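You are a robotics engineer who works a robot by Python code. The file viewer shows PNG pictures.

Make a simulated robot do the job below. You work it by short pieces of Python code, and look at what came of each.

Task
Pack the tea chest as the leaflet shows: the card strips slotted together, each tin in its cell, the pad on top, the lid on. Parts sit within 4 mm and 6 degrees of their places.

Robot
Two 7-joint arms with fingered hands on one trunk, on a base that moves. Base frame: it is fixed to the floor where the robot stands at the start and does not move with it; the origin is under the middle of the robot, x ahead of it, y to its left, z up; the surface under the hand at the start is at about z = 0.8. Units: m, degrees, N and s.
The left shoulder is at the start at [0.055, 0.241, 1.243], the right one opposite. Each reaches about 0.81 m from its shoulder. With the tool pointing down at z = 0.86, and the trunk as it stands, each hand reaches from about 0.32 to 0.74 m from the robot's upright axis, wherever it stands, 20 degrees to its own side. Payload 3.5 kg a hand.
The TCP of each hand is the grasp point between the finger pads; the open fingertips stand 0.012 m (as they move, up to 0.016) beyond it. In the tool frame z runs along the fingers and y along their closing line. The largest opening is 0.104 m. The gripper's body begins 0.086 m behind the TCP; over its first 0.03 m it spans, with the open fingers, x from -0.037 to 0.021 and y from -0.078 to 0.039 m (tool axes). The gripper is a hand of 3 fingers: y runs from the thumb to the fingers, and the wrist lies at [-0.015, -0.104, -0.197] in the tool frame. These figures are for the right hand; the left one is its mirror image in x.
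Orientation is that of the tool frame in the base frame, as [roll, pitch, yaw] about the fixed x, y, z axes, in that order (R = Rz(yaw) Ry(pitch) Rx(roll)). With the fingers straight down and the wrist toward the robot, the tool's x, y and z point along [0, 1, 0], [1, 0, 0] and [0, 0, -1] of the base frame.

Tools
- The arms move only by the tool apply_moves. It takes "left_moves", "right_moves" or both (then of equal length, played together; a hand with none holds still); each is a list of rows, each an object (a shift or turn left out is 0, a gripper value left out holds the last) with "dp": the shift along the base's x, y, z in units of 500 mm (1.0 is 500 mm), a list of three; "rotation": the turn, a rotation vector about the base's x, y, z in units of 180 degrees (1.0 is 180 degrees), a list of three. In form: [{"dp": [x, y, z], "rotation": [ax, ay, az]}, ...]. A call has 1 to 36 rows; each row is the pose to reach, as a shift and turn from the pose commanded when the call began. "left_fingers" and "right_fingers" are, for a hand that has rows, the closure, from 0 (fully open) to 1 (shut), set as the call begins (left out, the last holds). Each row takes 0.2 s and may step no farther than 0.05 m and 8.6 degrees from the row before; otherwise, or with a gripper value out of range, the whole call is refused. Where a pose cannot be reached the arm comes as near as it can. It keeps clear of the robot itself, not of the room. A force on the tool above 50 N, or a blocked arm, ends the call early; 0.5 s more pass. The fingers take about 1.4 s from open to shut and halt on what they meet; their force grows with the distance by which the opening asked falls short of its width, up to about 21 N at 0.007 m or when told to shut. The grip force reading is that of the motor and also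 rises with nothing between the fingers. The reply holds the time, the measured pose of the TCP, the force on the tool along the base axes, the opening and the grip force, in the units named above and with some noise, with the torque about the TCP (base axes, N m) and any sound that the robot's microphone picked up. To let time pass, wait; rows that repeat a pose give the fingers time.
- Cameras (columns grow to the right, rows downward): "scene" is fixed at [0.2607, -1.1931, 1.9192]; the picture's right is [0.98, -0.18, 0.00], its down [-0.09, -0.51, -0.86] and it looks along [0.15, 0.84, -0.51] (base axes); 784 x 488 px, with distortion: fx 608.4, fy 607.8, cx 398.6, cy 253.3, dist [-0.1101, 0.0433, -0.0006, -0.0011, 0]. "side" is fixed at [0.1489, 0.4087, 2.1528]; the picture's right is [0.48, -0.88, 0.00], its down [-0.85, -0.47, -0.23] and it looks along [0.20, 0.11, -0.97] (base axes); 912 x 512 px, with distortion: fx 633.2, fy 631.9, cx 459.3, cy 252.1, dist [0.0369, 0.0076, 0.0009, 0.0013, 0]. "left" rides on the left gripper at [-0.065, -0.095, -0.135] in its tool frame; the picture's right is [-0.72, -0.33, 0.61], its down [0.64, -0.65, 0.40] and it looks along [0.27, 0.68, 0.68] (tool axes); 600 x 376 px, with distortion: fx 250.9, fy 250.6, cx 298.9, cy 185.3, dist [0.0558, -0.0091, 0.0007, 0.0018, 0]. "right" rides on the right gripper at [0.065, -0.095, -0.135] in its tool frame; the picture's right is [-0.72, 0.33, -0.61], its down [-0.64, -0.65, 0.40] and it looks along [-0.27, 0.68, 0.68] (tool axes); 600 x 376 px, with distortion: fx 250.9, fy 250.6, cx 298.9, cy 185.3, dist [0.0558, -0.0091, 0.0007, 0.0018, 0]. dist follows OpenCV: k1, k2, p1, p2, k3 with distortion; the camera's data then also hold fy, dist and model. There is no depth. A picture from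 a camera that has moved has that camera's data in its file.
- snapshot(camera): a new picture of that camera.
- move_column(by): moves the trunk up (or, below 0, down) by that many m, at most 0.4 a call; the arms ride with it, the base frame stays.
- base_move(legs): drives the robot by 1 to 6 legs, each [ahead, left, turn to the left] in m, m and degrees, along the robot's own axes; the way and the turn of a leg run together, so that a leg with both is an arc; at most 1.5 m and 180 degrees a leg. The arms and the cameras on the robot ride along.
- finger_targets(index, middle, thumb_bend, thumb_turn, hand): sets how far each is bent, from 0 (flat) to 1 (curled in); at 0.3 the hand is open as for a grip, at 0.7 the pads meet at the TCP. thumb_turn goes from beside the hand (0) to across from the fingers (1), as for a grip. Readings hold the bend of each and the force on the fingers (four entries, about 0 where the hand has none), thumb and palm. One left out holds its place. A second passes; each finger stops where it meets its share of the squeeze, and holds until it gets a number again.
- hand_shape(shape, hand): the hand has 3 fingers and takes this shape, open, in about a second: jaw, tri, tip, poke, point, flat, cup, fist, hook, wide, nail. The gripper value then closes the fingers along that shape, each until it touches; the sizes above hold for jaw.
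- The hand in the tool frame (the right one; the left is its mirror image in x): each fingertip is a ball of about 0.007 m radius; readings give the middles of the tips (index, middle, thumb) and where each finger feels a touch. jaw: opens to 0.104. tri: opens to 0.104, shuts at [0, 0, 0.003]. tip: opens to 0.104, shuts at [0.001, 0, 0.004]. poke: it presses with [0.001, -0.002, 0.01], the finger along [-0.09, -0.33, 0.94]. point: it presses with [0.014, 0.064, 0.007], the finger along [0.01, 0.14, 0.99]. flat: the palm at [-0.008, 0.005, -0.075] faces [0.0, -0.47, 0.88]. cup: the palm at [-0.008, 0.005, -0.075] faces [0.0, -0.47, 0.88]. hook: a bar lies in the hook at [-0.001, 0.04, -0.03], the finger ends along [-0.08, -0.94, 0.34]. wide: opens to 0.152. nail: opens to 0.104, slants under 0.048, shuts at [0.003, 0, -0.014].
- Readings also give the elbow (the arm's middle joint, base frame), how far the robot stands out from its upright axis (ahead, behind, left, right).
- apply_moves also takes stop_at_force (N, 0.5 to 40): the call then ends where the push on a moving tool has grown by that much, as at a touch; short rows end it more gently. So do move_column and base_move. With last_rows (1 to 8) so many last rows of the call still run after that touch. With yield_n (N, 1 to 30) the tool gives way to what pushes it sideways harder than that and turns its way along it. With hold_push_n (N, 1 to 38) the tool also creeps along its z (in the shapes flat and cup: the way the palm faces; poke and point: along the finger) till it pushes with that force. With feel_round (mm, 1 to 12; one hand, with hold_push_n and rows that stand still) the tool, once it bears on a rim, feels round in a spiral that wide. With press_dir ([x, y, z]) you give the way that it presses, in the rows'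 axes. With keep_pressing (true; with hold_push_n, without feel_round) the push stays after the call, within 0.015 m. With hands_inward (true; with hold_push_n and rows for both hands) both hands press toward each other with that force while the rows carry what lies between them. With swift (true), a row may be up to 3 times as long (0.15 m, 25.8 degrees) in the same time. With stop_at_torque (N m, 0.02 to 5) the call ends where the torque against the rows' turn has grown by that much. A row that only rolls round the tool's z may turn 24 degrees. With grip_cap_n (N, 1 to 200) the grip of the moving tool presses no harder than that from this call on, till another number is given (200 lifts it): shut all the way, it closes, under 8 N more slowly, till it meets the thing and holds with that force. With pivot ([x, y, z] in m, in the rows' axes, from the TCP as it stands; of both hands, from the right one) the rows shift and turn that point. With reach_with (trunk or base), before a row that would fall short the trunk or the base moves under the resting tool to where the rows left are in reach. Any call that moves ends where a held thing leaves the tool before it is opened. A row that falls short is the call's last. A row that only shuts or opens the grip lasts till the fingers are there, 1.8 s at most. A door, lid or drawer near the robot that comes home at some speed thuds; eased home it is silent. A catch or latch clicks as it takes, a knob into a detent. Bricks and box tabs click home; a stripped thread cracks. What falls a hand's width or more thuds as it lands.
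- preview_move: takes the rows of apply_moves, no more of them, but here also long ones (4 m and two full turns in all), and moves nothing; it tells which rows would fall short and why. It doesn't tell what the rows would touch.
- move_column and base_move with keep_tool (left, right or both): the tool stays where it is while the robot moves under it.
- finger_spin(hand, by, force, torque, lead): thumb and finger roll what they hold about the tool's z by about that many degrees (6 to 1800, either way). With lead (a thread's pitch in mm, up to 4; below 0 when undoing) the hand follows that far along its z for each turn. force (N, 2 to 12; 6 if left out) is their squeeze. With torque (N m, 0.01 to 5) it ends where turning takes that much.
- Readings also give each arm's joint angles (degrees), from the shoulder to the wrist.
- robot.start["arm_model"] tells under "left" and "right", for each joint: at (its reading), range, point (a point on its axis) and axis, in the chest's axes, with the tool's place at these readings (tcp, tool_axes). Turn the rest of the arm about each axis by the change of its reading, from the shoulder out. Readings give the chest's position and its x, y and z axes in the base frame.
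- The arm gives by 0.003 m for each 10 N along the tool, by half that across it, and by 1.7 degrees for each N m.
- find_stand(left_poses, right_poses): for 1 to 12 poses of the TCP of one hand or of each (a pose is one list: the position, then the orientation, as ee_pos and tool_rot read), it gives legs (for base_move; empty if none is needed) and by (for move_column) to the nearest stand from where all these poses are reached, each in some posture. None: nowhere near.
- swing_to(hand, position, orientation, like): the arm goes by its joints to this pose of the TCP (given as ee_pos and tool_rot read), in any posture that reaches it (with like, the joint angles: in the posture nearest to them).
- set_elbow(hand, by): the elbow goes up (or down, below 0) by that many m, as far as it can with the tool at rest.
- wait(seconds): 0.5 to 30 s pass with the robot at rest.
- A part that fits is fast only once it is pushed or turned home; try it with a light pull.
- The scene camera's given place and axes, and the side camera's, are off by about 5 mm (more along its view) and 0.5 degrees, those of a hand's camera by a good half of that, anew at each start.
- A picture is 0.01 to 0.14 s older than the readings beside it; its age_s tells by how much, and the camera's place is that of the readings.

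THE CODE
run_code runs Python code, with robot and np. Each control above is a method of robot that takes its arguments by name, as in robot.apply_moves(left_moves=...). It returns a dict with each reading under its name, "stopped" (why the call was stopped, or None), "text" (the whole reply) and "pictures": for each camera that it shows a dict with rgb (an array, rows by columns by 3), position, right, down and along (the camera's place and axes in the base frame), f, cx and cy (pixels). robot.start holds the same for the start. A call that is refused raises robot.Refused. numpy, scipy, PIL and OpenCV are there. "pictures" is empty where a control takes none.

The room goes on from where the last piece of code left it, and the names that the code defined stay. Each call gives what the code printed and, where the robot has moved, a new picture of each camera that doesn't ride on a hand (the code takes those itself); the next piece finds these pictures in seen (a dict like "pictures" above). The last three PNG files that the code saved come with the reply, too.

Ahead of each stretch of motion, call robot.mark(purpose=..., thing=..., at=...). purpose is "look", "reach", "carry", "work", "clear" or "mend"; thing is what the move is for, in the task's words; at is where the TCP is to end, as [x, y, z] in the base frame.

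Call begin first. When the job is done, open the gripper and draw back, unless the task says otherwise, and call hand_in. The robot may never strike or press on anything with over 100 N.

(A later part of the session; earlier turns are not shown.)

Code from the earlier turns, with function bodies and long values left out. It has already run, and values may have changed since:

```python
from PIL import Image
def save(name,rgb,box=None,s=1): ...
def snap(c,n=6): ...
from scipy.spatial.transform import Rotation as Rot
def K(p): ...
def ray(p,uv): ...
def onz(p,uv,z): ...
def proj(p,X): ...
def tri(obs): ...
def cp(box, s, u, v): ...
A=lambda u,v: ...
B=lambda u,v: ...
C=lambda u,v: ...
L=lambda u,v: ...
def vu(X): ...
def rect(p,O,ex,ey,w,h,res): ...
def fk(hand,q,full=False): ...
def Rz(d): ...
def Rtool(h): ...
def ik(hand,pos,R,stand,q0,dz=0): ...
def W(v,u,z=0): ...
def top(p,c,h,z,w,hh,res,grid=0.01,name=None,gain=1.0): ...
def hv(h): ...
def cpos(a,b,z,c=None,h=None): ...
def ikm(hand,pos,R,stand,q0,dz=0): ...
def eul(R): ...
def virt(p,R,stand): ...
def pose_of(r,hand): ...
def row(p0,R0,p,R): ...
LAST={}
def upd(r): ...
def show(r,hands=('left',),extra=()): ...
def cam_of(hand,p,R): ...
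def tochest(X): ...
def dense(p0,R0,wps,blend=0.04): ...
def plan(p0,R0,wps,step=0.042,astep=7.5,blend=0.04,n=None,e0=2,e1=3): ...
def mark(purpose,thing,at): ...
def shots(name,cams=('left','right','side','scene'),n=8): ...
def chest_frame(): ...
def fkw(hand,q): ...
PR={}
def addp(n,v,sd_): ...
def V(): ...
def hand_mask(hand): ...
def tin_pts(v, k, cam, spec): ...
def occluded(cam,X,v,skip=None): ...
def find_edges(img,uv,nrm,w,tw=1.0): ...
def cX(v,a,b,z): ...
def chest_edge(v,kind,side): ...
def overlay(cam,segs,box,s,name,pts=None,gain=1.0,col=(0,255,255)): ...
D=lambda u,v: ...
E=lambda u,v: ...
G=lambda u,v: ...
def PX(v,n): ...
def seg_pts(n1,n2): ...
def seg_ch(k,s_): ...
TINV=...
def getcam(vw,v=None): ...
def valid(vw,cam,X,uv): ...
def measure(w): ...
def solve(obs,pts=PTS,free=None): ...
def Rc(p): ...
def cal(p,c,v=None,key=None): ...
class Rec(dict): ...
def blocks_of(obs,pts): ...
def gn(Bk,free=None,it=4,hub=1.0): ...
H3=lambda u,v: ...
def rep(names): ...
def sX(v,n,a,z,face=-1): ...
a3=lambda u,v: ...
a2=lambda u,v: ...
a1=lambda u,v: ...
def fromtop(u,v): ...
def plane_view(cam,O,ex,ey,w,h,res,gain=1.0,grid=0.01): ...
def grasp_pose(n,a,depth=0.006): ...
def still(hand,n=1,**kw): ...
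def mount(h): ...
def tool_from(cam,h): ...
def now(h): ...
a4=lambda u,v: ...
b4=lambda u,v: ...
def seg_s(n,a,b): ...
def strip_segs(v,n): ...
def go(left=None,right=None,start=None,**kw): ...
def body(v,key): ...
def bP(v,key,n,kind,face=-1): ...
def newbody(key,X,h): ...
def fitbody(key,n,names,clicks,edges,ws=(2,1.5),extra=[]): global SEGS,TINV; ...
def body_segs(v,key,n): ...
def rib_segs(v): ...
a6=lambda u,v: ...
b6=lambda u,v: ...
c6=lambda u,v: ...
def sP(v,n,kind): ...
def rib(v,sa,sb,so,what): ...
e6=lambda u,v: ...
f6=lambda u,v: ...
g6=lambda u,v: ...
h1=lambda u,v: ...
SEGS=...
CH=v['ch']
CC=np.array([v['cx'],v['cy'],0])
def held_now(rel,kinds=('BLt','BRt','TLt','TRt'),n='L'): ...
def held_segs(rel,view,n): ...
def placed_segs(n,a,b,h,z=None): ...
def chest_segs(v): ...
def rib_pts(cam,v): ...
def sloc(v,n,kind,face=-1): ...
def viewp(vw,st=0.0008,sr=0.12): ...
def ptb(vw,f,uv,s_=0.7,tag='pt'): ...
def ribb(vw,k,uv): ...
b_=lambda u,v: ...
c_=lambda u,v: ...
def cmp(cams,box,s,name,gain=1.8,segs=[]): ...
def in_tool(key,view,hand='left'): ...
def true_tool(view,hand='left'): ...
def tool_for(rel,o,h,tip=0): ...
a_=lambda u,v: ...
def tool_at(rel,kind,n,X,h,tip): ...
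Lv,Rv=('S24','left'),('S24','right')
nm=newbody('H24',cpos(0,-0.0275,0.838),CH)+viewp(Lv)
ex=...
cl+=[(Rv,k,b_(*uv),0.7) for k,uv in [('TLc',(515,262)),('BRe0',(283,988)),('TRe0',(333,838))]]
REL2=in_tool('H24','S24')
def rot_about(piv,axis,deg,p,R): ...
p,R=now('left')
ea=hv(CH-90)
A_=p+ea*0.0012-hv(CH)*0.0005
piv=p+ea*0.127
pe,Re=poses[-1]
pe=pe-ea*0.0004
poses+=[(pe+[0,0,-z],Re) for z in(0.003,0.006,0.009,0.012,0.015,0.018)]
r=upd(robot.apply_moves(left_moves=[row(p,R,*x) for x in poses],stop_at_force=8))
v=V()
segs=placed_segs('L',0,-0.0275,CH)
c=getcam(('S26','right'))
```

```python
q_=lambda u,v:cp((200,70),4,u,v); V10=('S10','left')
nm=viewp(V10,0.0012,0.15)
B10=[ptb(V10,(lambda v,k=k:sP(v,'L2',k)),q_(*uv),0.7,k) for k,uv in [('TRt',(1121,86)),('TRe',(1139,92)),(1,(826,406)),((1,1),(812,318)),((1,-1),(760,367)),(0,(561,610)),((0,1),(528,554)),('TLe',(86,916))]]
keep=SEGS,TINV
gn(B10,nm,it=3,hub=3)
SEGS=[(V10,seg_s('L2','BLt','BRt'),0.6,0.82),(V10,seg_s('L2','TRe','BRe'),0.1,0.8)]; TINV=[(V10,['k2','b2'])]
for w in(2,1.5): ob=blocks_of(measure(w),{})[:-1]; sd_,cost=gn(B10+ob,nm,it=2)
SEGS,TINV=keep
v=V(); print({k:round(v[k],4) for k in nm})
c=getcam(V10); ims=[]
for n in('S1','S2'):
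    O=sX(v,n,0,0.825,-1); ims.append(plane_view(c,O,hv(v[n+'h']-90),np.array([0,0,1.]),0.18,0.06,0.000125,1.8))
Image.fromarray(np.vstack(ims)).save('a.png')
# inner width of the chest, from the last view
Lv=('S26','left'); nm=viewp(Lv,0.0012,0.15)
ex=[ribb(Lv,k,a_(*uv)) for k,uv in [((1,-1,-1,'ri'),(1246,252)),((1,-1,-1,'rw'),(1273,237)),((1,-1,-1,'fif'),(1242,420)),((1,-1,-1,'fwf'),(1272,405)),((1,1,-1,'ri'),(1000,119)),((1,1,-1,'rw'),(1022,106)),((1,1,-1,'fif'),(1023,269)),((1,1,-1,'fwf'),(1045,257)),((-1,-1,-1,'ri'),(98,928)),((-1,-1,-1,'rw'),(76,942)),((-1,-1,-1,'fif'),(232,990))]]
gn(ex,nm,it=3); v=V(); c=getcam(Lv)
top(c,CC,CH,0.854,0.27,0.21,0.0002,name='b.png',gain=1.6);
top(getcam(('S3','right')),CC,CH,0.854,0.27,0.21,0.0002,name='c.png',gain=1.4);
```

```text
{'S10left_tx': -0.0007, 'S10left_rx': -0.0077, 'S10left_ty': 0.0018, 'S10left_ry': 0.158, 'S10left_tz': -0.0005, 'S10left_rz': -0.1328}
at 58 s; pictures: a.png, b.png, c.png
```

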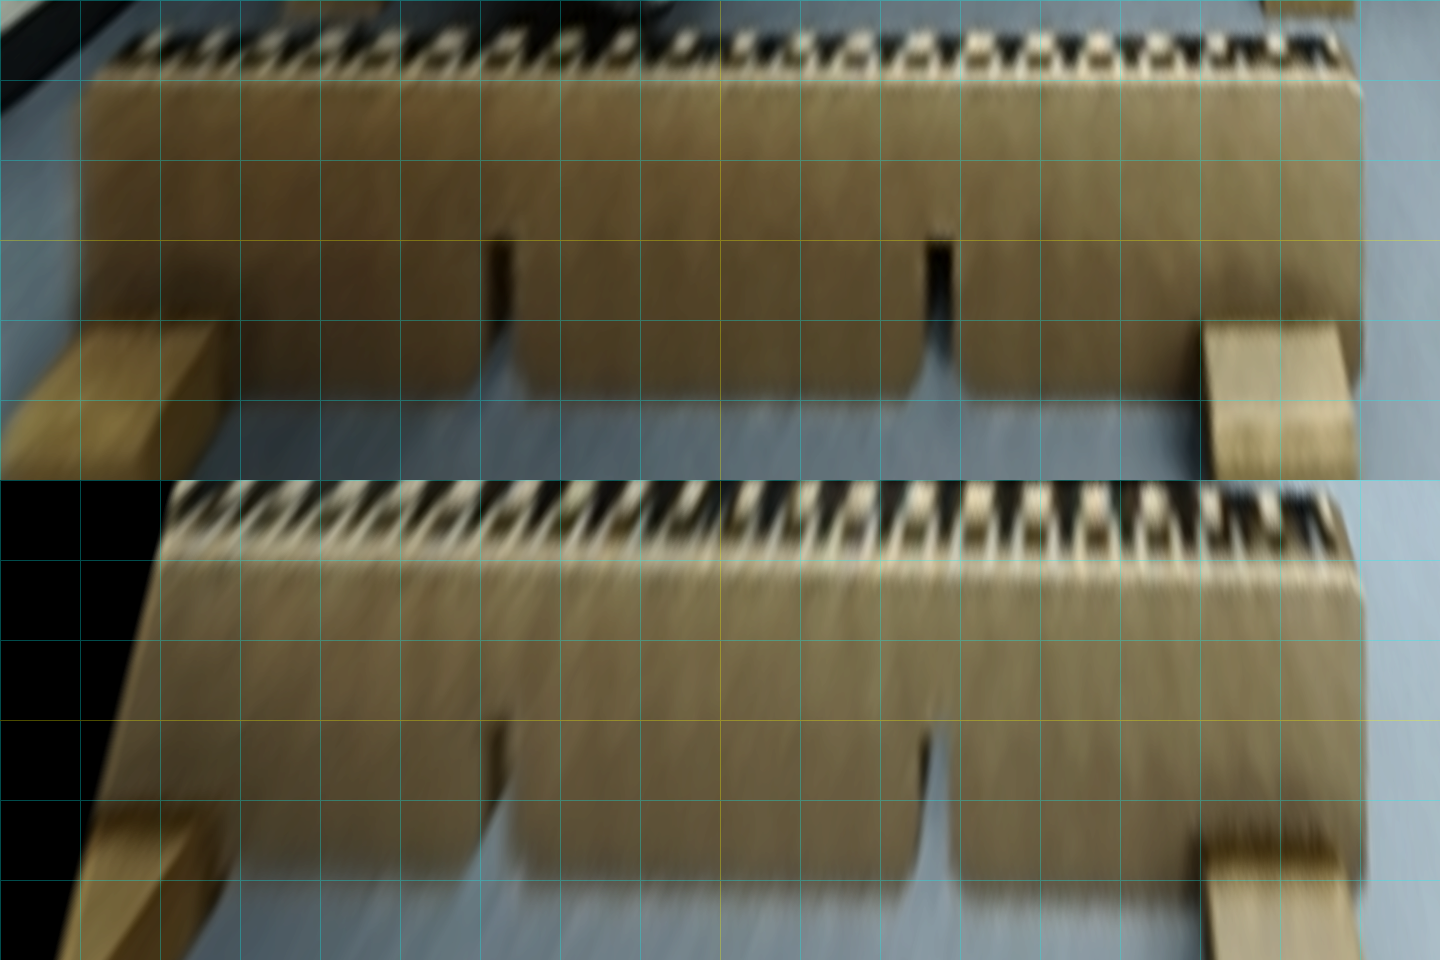

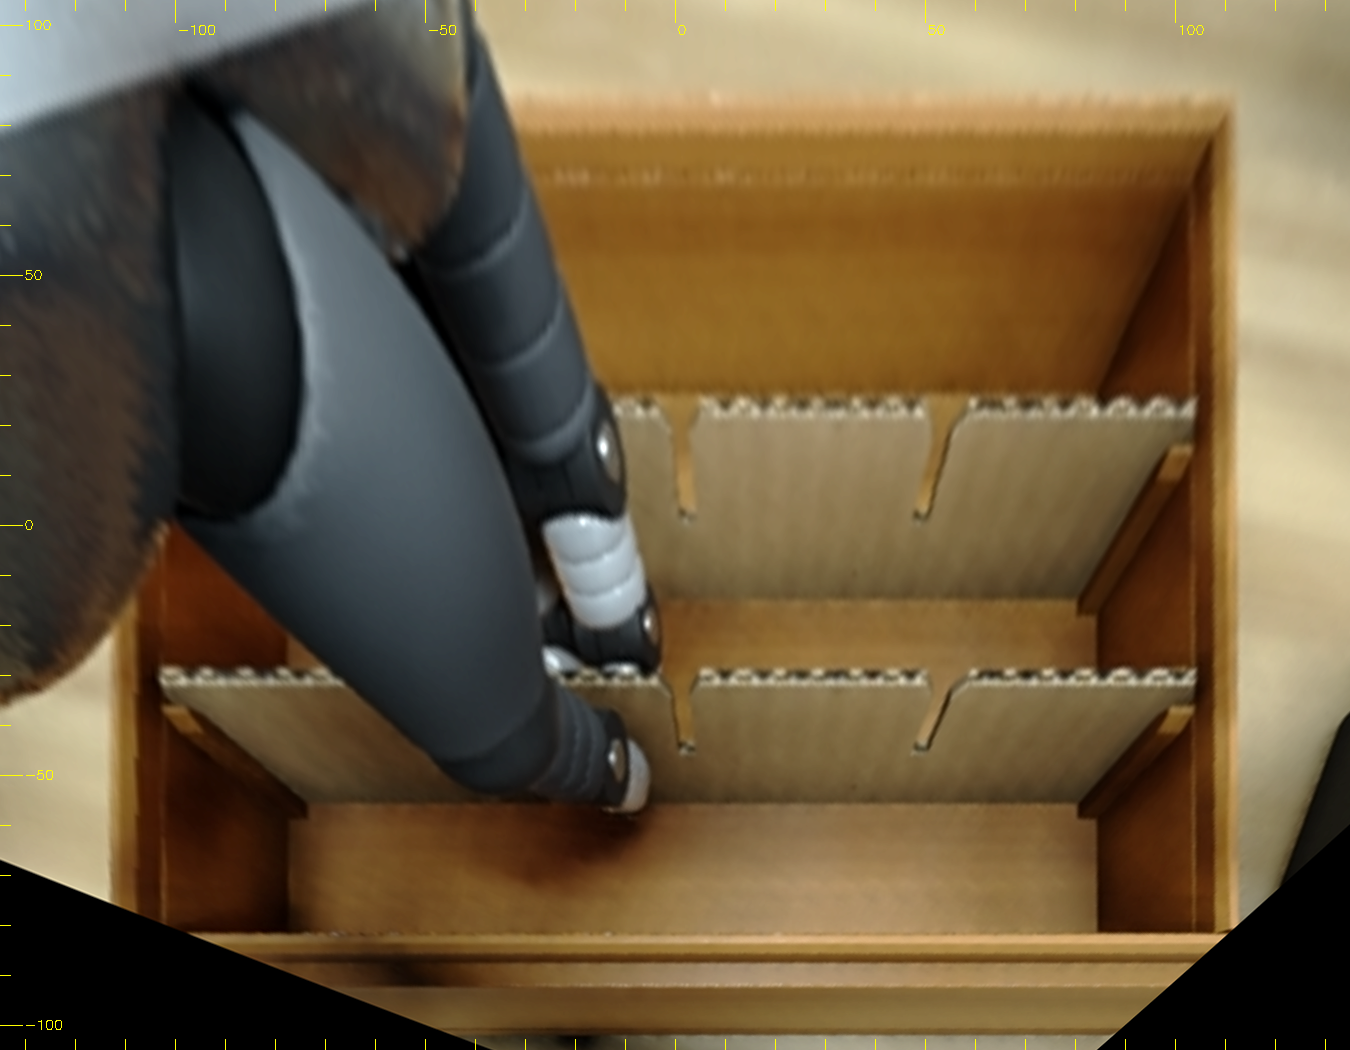

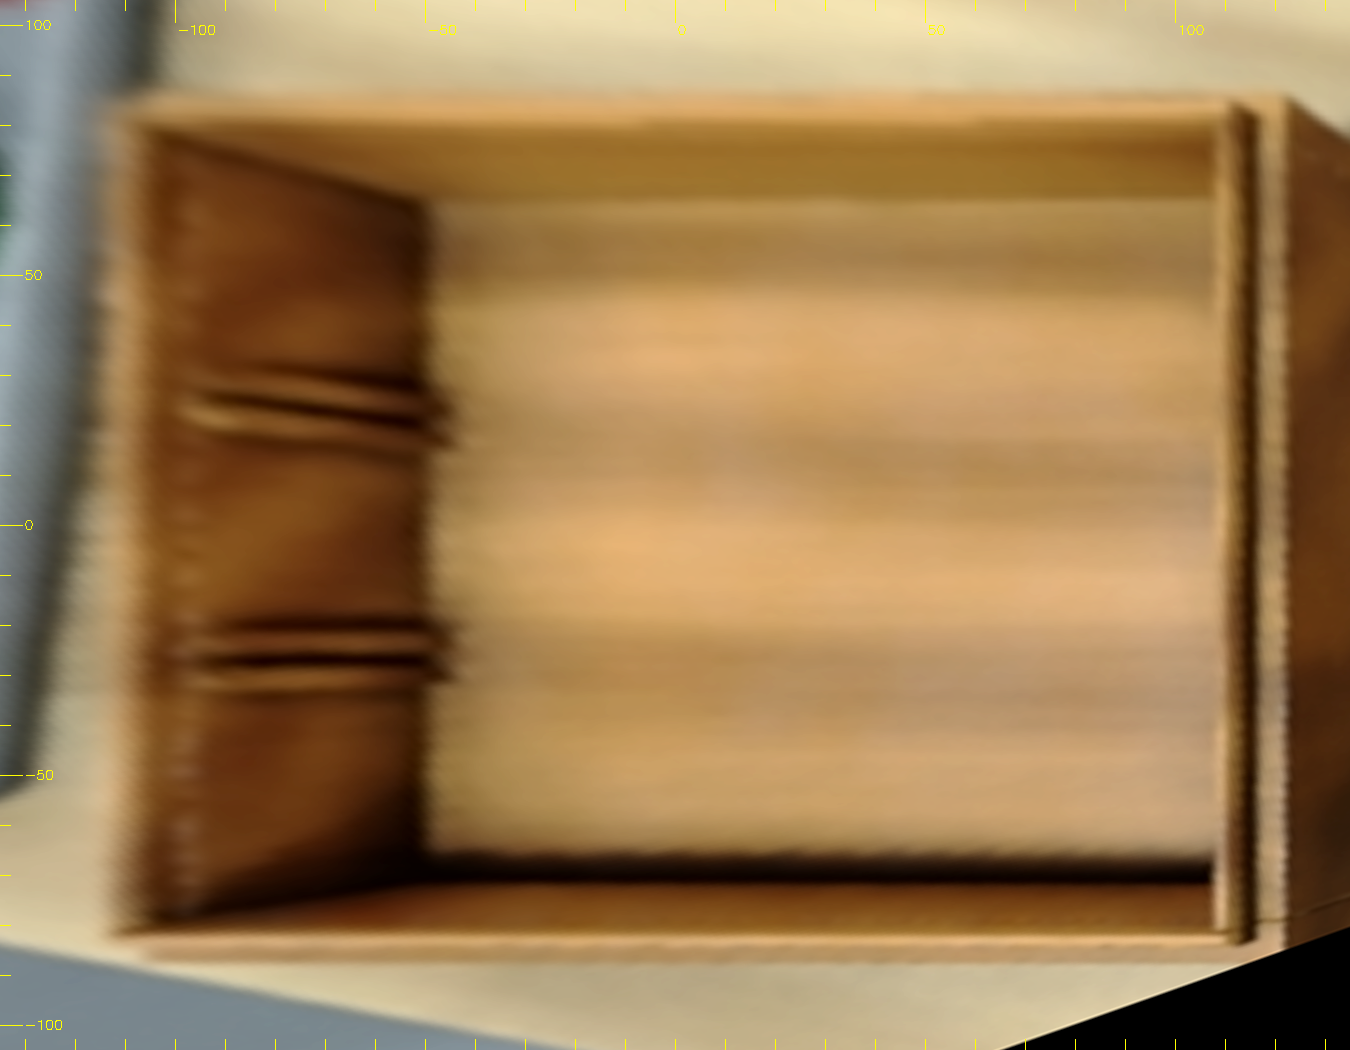

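```python
PR['s_SL']=[0.0805,0.0805,0.0002]; PR['s_mid2']=[PR['s_bot'][0]+0.0199,PR['s_bot'][0]+0.0199,0.0003]
def est(hand='left'):
    p,R=now(hand); p2,R2=pose_of(LAST,hand)
    off=np.array([0.0006,0.0012,0.0006]) if hand=='left' else np.zeros(3)
    return (p+p2+off)/2,R
p,R=true_tool('S26')
mark('clear','long card strip',p+[0,0,0.06])
r=still('left',1,left_fingers=0.895); show(r)
p,R=est()
g,Rg=grasp_pose('S1',-0.0555,0.008); pre=g+[0,0,0.026]
up=p.copy(); up[2]=0.925; ov=g.copy(); ov[2]=0.925
pr,Rr=est('right'); RP2=pr+hv(CH-90)*0.075-hv(CH)*0.01+[0,0,0.003]
lw=[(up,R),(ov,Rg),(pre,Rg)]; rw=[(RP2,Rr)]
go(left=lw,right=rw,preview=True)
mark('reach','short card strip',g)
r=go(left=lw,right=rw,start={'left':(p,R),'right':(pr,Rr)},pk=dict(blend=[0.04,0.04],step=0.04,e0=3,e1=4))
show(r,('left','right'))
S=shots('S27',('left','right','side'))
def strip_segs(v,n): return [(sP(v,n,a),sP(v,n,b)) for a,b in[('TLt','TRt'),('BLt','BRt'),('TLe','BLe'),('TRe','BRe')]]
v=V(); c=getcam(('S27','left'))
overlay(c,sum([strip_segs(v,n) for n in['S1','S2']],[]),(180,90,560,376),4,'a.png',gain=1.8);
overlay(getcam(('S27','right')),chest_segs(v)+placed_segs('L',0,-0.0275,CH)+placed_segs('L',0,0.0275,CH),(10,25,270,230),5,'b.png',gain=1.3);
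```

```text
t 59.4 stopped: None
  left [0.2736, 0.6194, 0.8317] [176.5, 13.6, 121.0] F [-0.2, -0.5, 0.0] T [-0.01, 0.01, 0.0] w 0.0104 gf 0.1 ff [0.1, 0.0, 0.1, 0.1, 0.0, 0.1]
   q [9.2, 13.3, -48.6, 117.9, -24.1, -87.2, 76.3] elb [-0.0513, 0.8041, 0.947]
  # left joints allow a turn about the tool's z of: [100.0, -30.0]
17 rows every row is in reach
left fingertips at the last pose, as now bent (base frame): [[0.361, 1.107, 0.857], [0.355, 1.122, 0.858], [0.336, 1.103, 0.858]]
right fingertips at the last pose, as now bent (base frame): [[0.496, 0.482, 0.984], [0.513, 0.484, 0.981], [0.507, 0.368, 0.957]]
t 63.6 stopped: None
  left [0.3461, 1.1071, 0.8613] [-179.8, -0.4, 111.9] F [0.3, -0.1, -0.4] T [0.0, -0.03, -0.01] w 0.0104 gf 0.1 ff [0.0, 0.0, 0.1, 0.0, 0.1, 0.1]
   q [24.7, 48.9, -6.3, 72.7, 43.5, -56.4, 6.9] elb [-0.0159, 0.9826, 1.0654]
  right [0.5045, 0.4259, 0.9716] [166.6, -6.9, -176.3] F [0.2, -0.3, -0.1] T [0.0, -0.01, -0.02] w 0.1038 gf 0.1 ff [0.1, 0.0, 0.0, 0.0, 0.0, 0.1]
   q [74.9, 11.0, -25.9, 22.9, 78.6, -92.1, -82.9] elb [0.2707, 0.2633, 1.1651]
  # left joints allow a turn about the tool's z of: [50.0, -100.0]
  # right joints allow a turn about the tool's z of: [180.0, 0.0]
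at 64 s; pictures: scene, side, a.png, b.png
```

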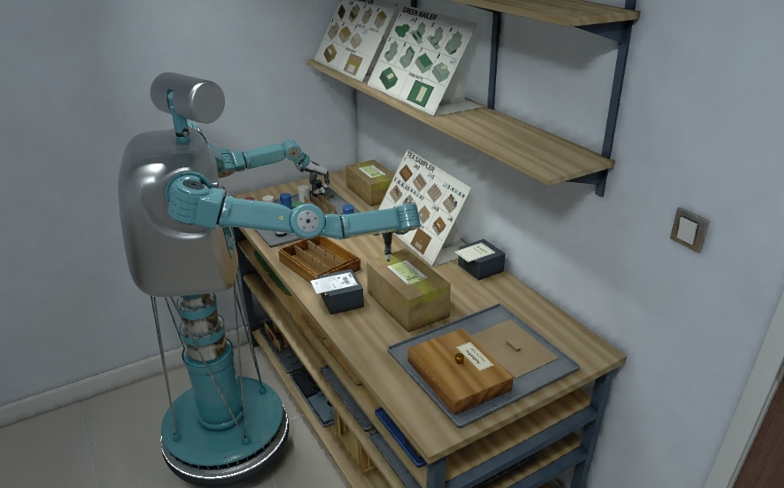

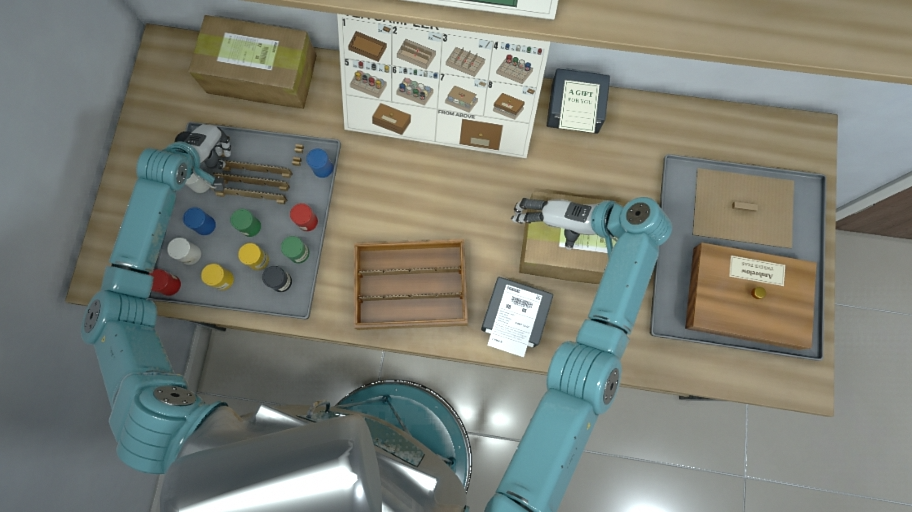

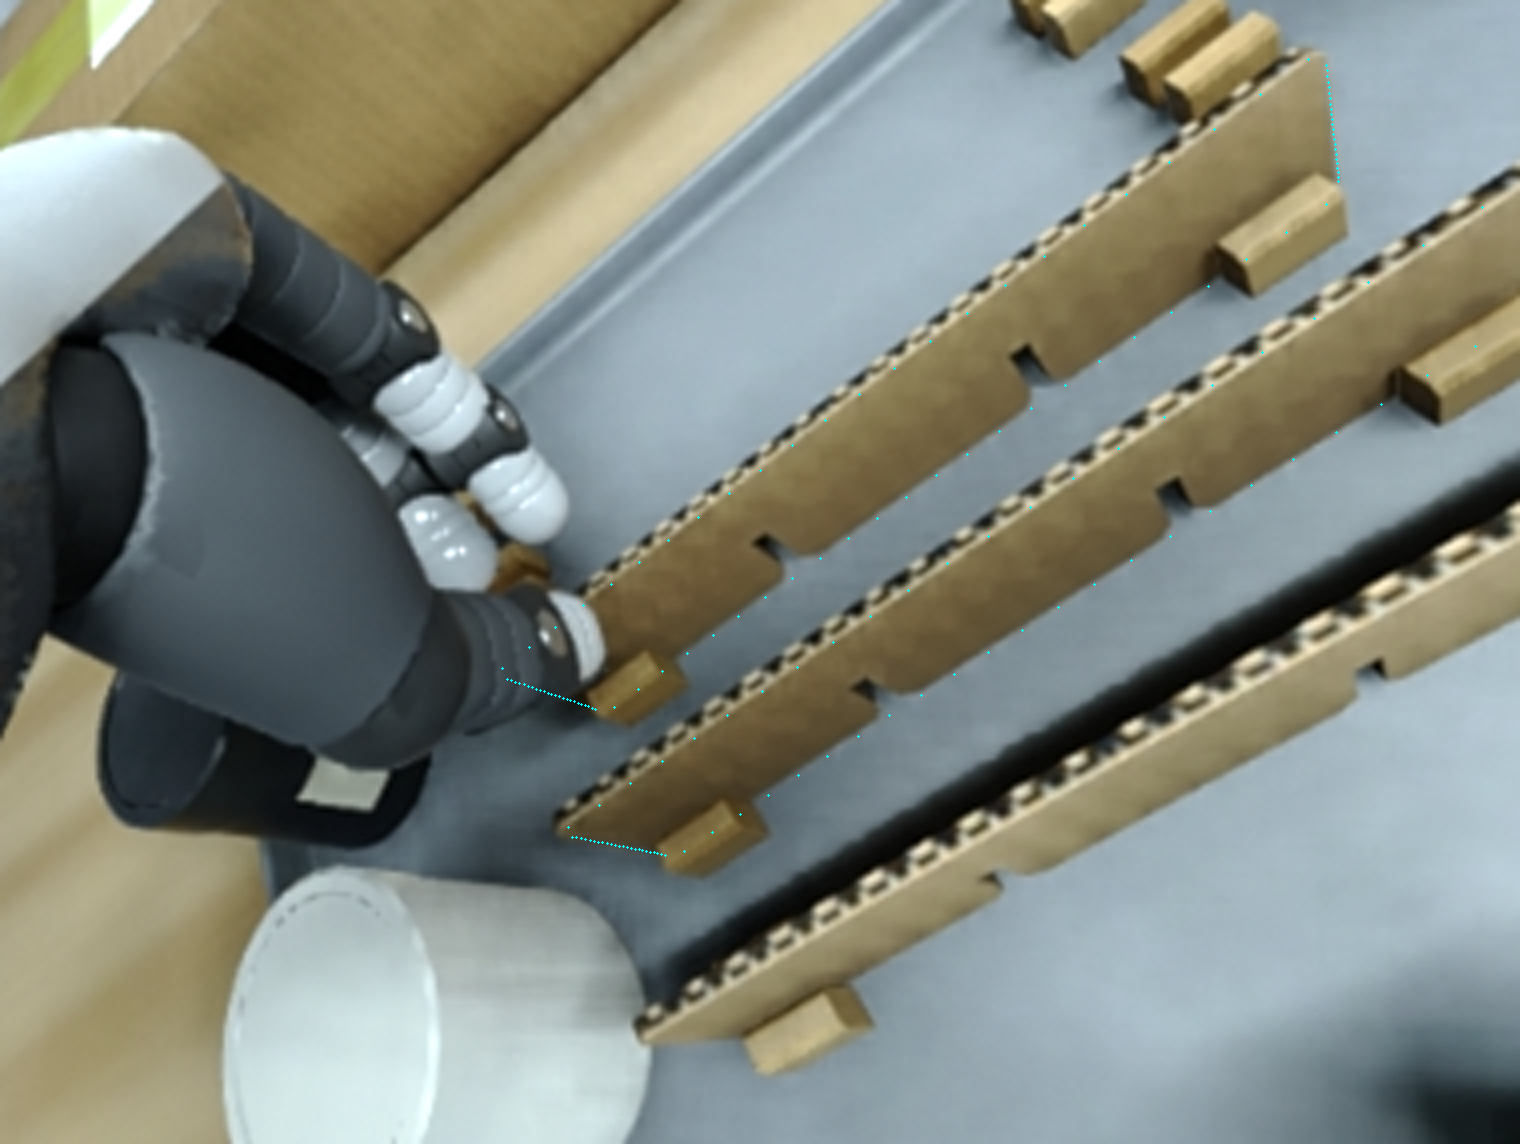

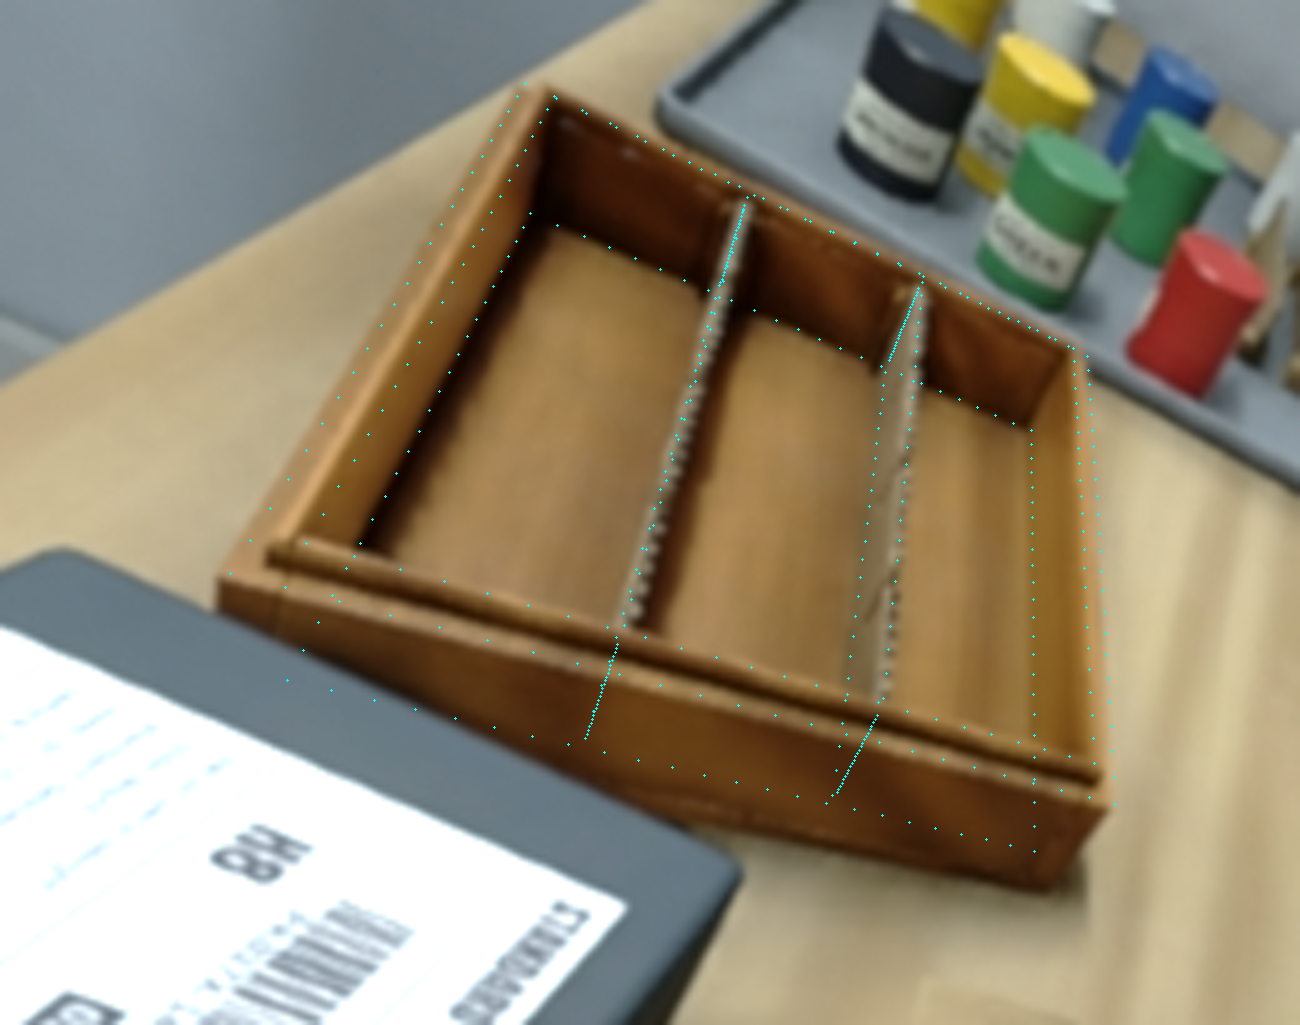

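```python
def localize(vw,segs,tinv=[],ws=(2.5,1.5),extra=[],st=0.001,sr=0.12):
    global SEGS,TINV
    nm=viewp(vw,st,sr); keep=SEGS,TINV; SEGS=[(vw,f,t0,t1) for f,t0,t1 in segs]; TINV=[(vw,tinv)] if tinv else []
    if extra: gn(extra,nm,it=3,hub=2)
    for w in ws: ob=blocks_of(measure(w),{})[:-1]; sd_,cost=gn(extra+ob,nm,it=2)
    SEGS,TINV=keep; v=V(); print(vw,'corr',[round(v[k]*(1000 if '_t' in k else 1),2) for k in nm],'res',[round(float(np.median(f(v))*t[2]),2) for f,t in ob])
localize(('S27','left'),[(seg_s('S1','BLt','BRt'),0.38,0.62),(seg_s('S1','BLt','BRt'),0.72,0.85),(seg_s('S2','BLt','BRt'),0.38,0.62),(seg_s('S1','TRe','BRe'),0.1,0.7),(seg_s('S2','TLe','BLe'),0.1,0.7)],['w2','k2'])
p,R=true_tool('S27'); print('off',Rg.T@(p-g))
r=go(left=[(g+[0,0,0.016],Rg),(g,Rg)],start={'left':(p,R)},pk=dict(step=0.015,blend=0.006)); show(r)
r=still('left',1,left_fingers=1.0,grip_cap_n=12); show(r)
v=V()
def guess_rel(n,g,Rg,lean=4.0,yaw=1.0):
    o=sX(v,n,0,v['s_bot'],0); Rb=Rz(v[n+'h']-90); Q=Rb@Rot.from_euler('xz',[-lean,yaw],degrees=True).as_matrix()@Rb.T; c0=g+[0,0,-0.004]
    return Rg.T@(c0+Q@(o-c0)-g),Rg.T@Q@Rb
REL3=guess_rel('S1',g,Rg)
t1=tool_for(REL3,cpos(-0.055,-0.001,0.868),CH-90,-2.0)
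up=g.copy(); up[2]=0.935; over=t1[0].copy(); over[2]=0.932
wps=[(up,Rg),(over,t1[1]),t1]; print(t1[0],eul(t1[1]))
go(left=wps,start={'left':(g,Rg)},preview=True)
```

```text
('S27', 'left') corr [0.69, -0.03, 0.34, 0.05, 0.83, -0.06] res [0.04, -0.11, 0.12, 0.01, -0.05, -0.02]
off [ 0.0027  0.0005 -0.0244]
t 64.6 stopped: None
  left [0.3481, 1.1035, 0.837] [179.9, -0.1, 111.9] F [-0.3, -0.8, 0.5] T [0.01, -0.03, 0.0] w 0.0104 gf 0.1 ff [0.0, 0.1, 0.1, 0.0, 0.0, 0.1]
   q [24.1, 46.9, -6.8, 69.9, 42.8, -52.7, 6.0] elb [-0.0134, 0.9764, 1.0568]
  # left joints allow a turn about the tool's z of: [50.0, -100.0]
t 65.5 stopped: None
  left [0.348, 1.1036, 0.8373] [179.9, -0.1, 111.9] F [-0.8, -0.1, -0.5] T [0.02, 0.01, 0.01] w 0.0 gf 12.0 ff [2.9, 1.2, 0.0, 0.1, 4.1, 0.0]
   q [24.1, 46.9, -6.8, 69.9, 42.7, -52.7, 6.0] elb [-0.0134, 0.9764, 1.0568]
  # left joints allow a turn about the tool's z of: [50.0, -100.0]
[0.3259 0.6963 0.8978] [175.965774739841, 1.9299438124152506, 30.361909482834253]
17 rows every row is in reach
left fingertips at the last pose, as now bent (base frame): [[0.325, 0.684, 0.894], [0.34, 0.692, 0.893], [0.323, 0.7, 0.894]]
at 66 s; pictures: scene, side
```

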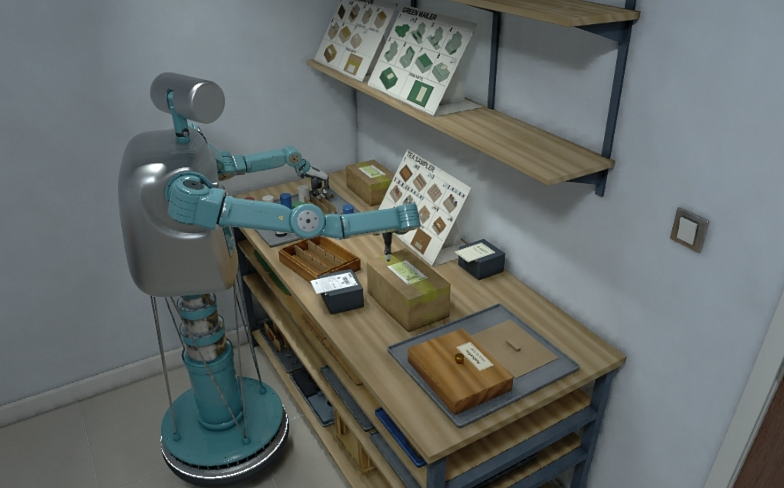

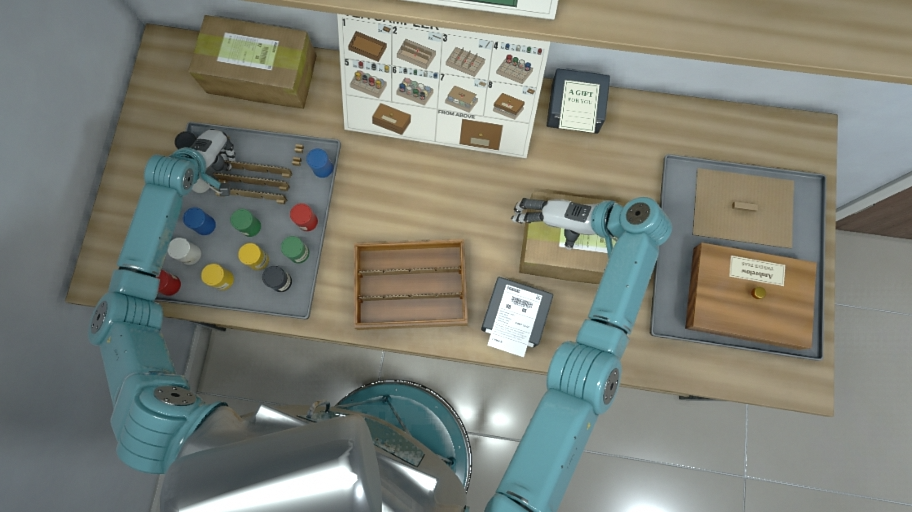

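```python
mark('carry','short card strip',tool_for(REL3,cpos(-0.055,0,v['cfz']),CH-90)[0])
r=go(left=wps,start={'left':(g,Rg)},pk=dict(blend=[0.035,0.025],step=0.04,e0=4,e1=4))
show(r)
S=shots('S28',('left','right','side'))
def long_segs(): return placed_segs('L',0.0003,-0.0275,CH)+placed_segs('L',0.0003,0.0275,CH)
def lP(v,sb,kind,face=-1): return cX(v,0.0003,sb*0.0275,v['cfz'])+Rz(v['ch']-90)@sloc(v,'L',kind,face)
def slot_pts(c,v): return [proj(c,lP(v,sb,(k,s_),0)) for sb in(-1,1) for k in(-1,0,1) for s_ in(-1,1)]
v=V(); segs=held_segs(REL3,'S28','S'); c=getcam(('S28','left'))
overlay(c,segs+chest_segs(v),(220,40,590,376),4,'a.png',gain=1.6,pts=slot_pts(c,v));
c=getcam(('S28','right'))
overlay(c,segs,(80,15,260,165),7,'b.png',gain=1.5,pts=slot_pts(c,v));
overlay(getcam(('S28','side')),segs,(335,215,485,340),8,'c.png',gain=1.2);
```

```text
t 69.5 stopped: None
  left [0.3258, 0.6938, 0.8967] [176.1, 2.1, 30.5] F [0.4, -0.4, -0.2] T [0.04, -0.02, 0.01] w 0.0003 gf 12.0 ff [7.7, 3.6, 0.1, 0.1, 11.1, 0.0]
   q [32.6, 34.3, -32.6, 104.2, 66.0, -71.8, -29.6] elb [0.0376, 0.9231, 1.0267]
  # left joints allow a turn about the tool's z of: [160.0, -120.0]
at 70 s; pictures: scene, side, a.png, b.png, c.png
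```

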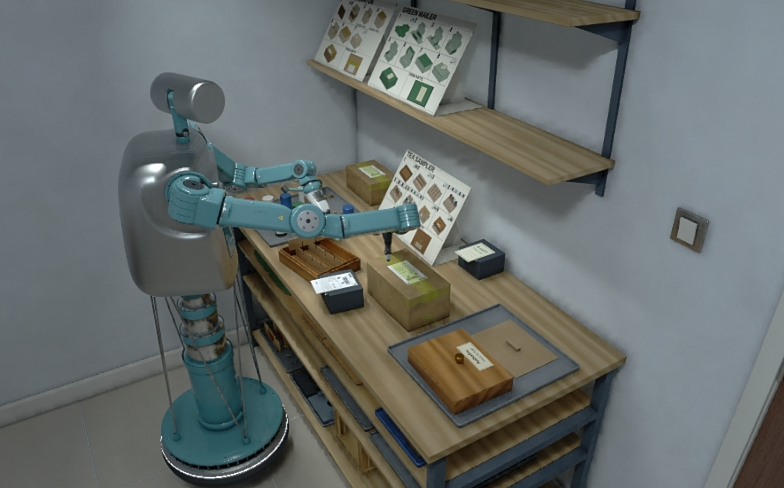

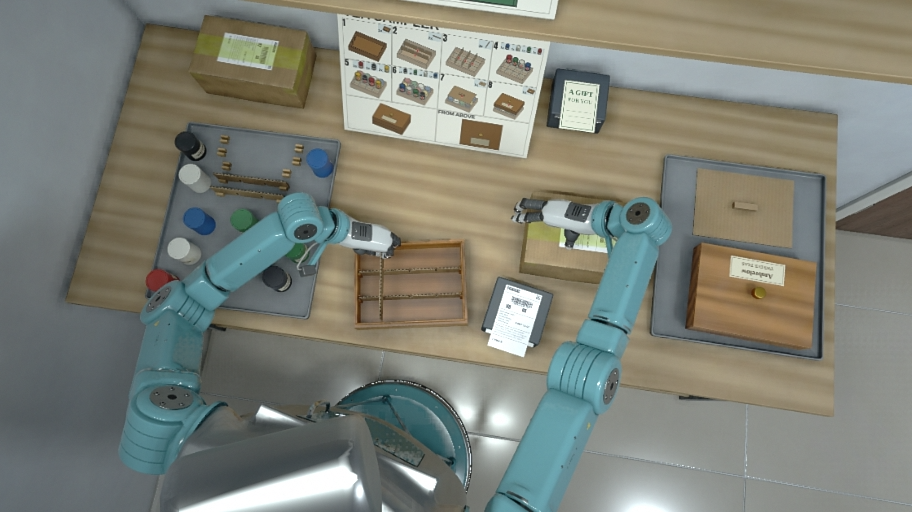

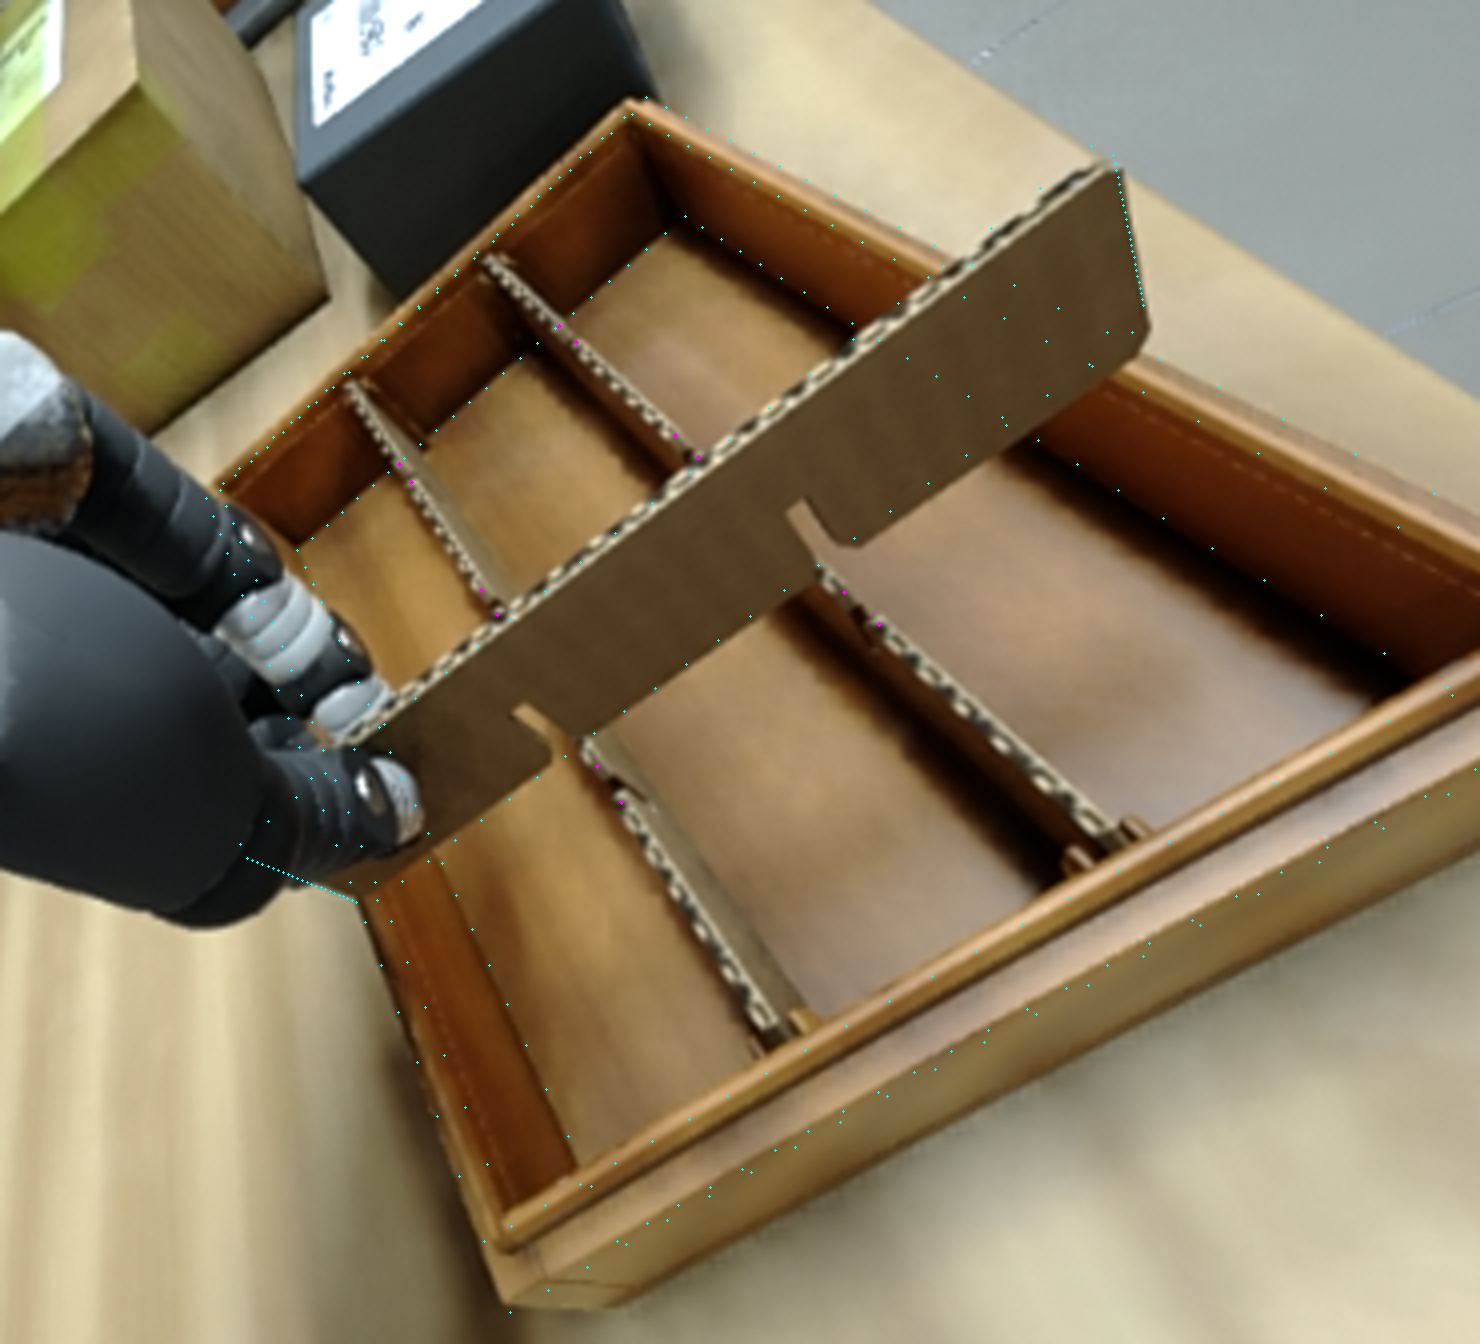

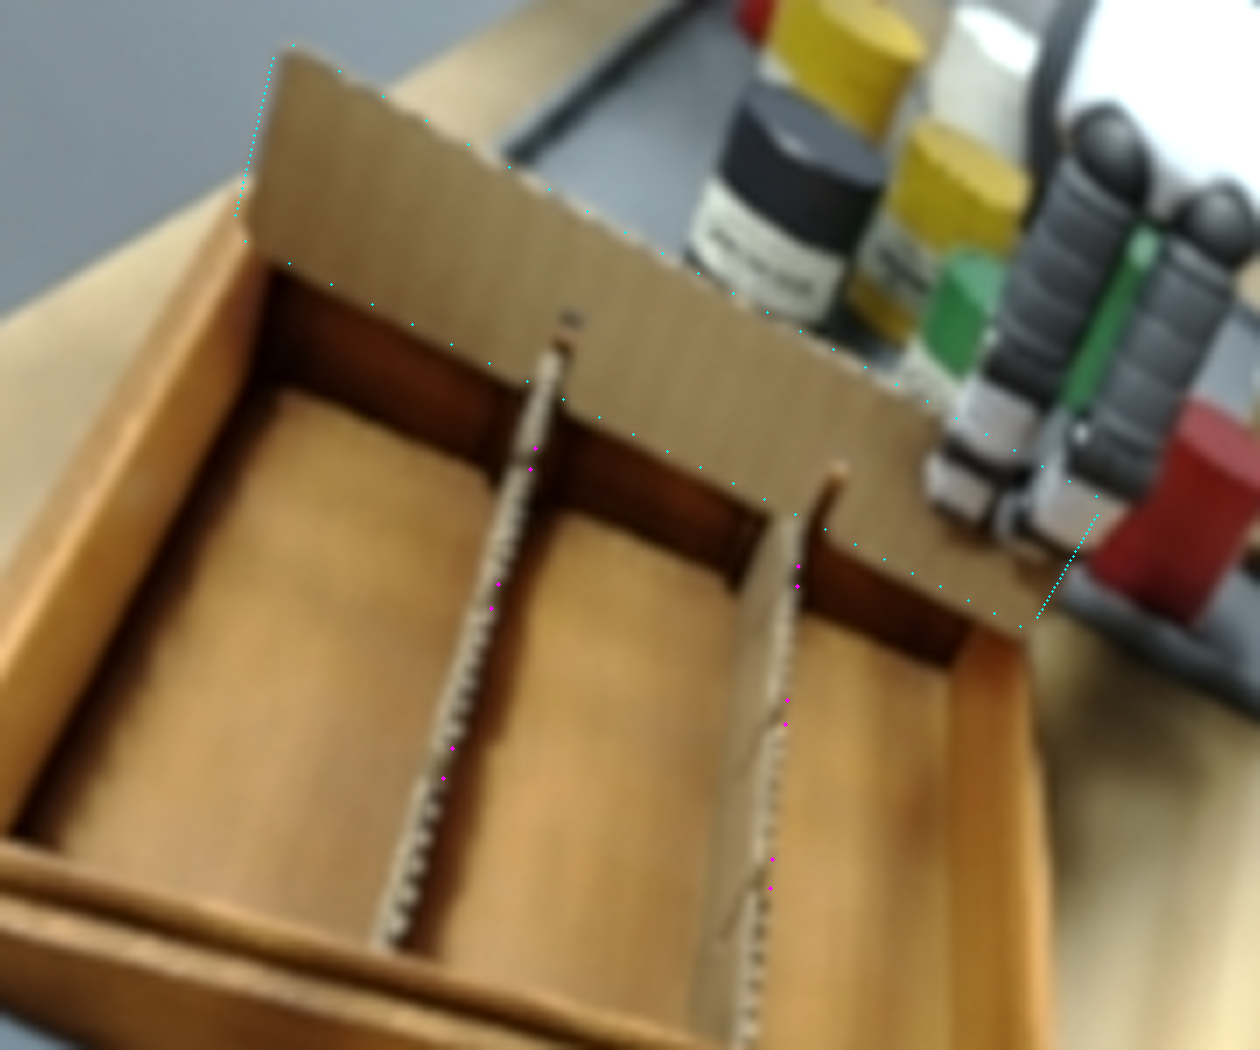

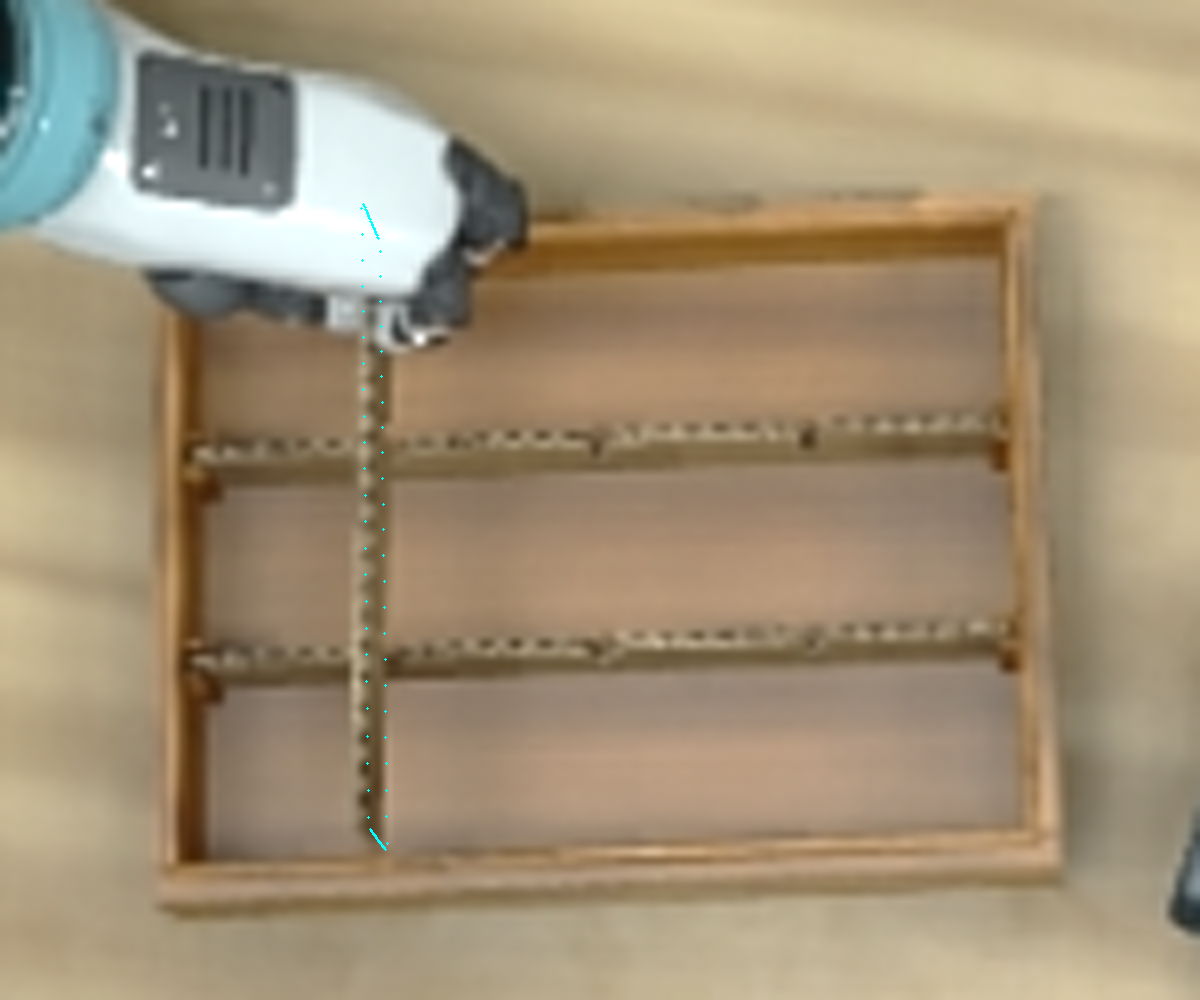

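```python
v=V()
ims=[]
overlay(getcam(('S28','left')),held_segs(REL3,'S28','S')+chest_segs(v)+long_segs(),(220,40,560,300),4,'a.png',gain=1.2)
overlay(getcam(('S28','right')),held_segs(REL3,'S28','S')+chest_segs(v)+long_segs(),(80,15,260,165),7,'b.png',gain=1.2)
overlay(getcam(('S28','side')),held_segs(REL3,'S28','S')+chest_segs(v)+long_segs(),(335,215,475,345),8,'c.png',gain=1.2)
```

```text
at 70 s; pictures: a.png, b.png, c.png
```

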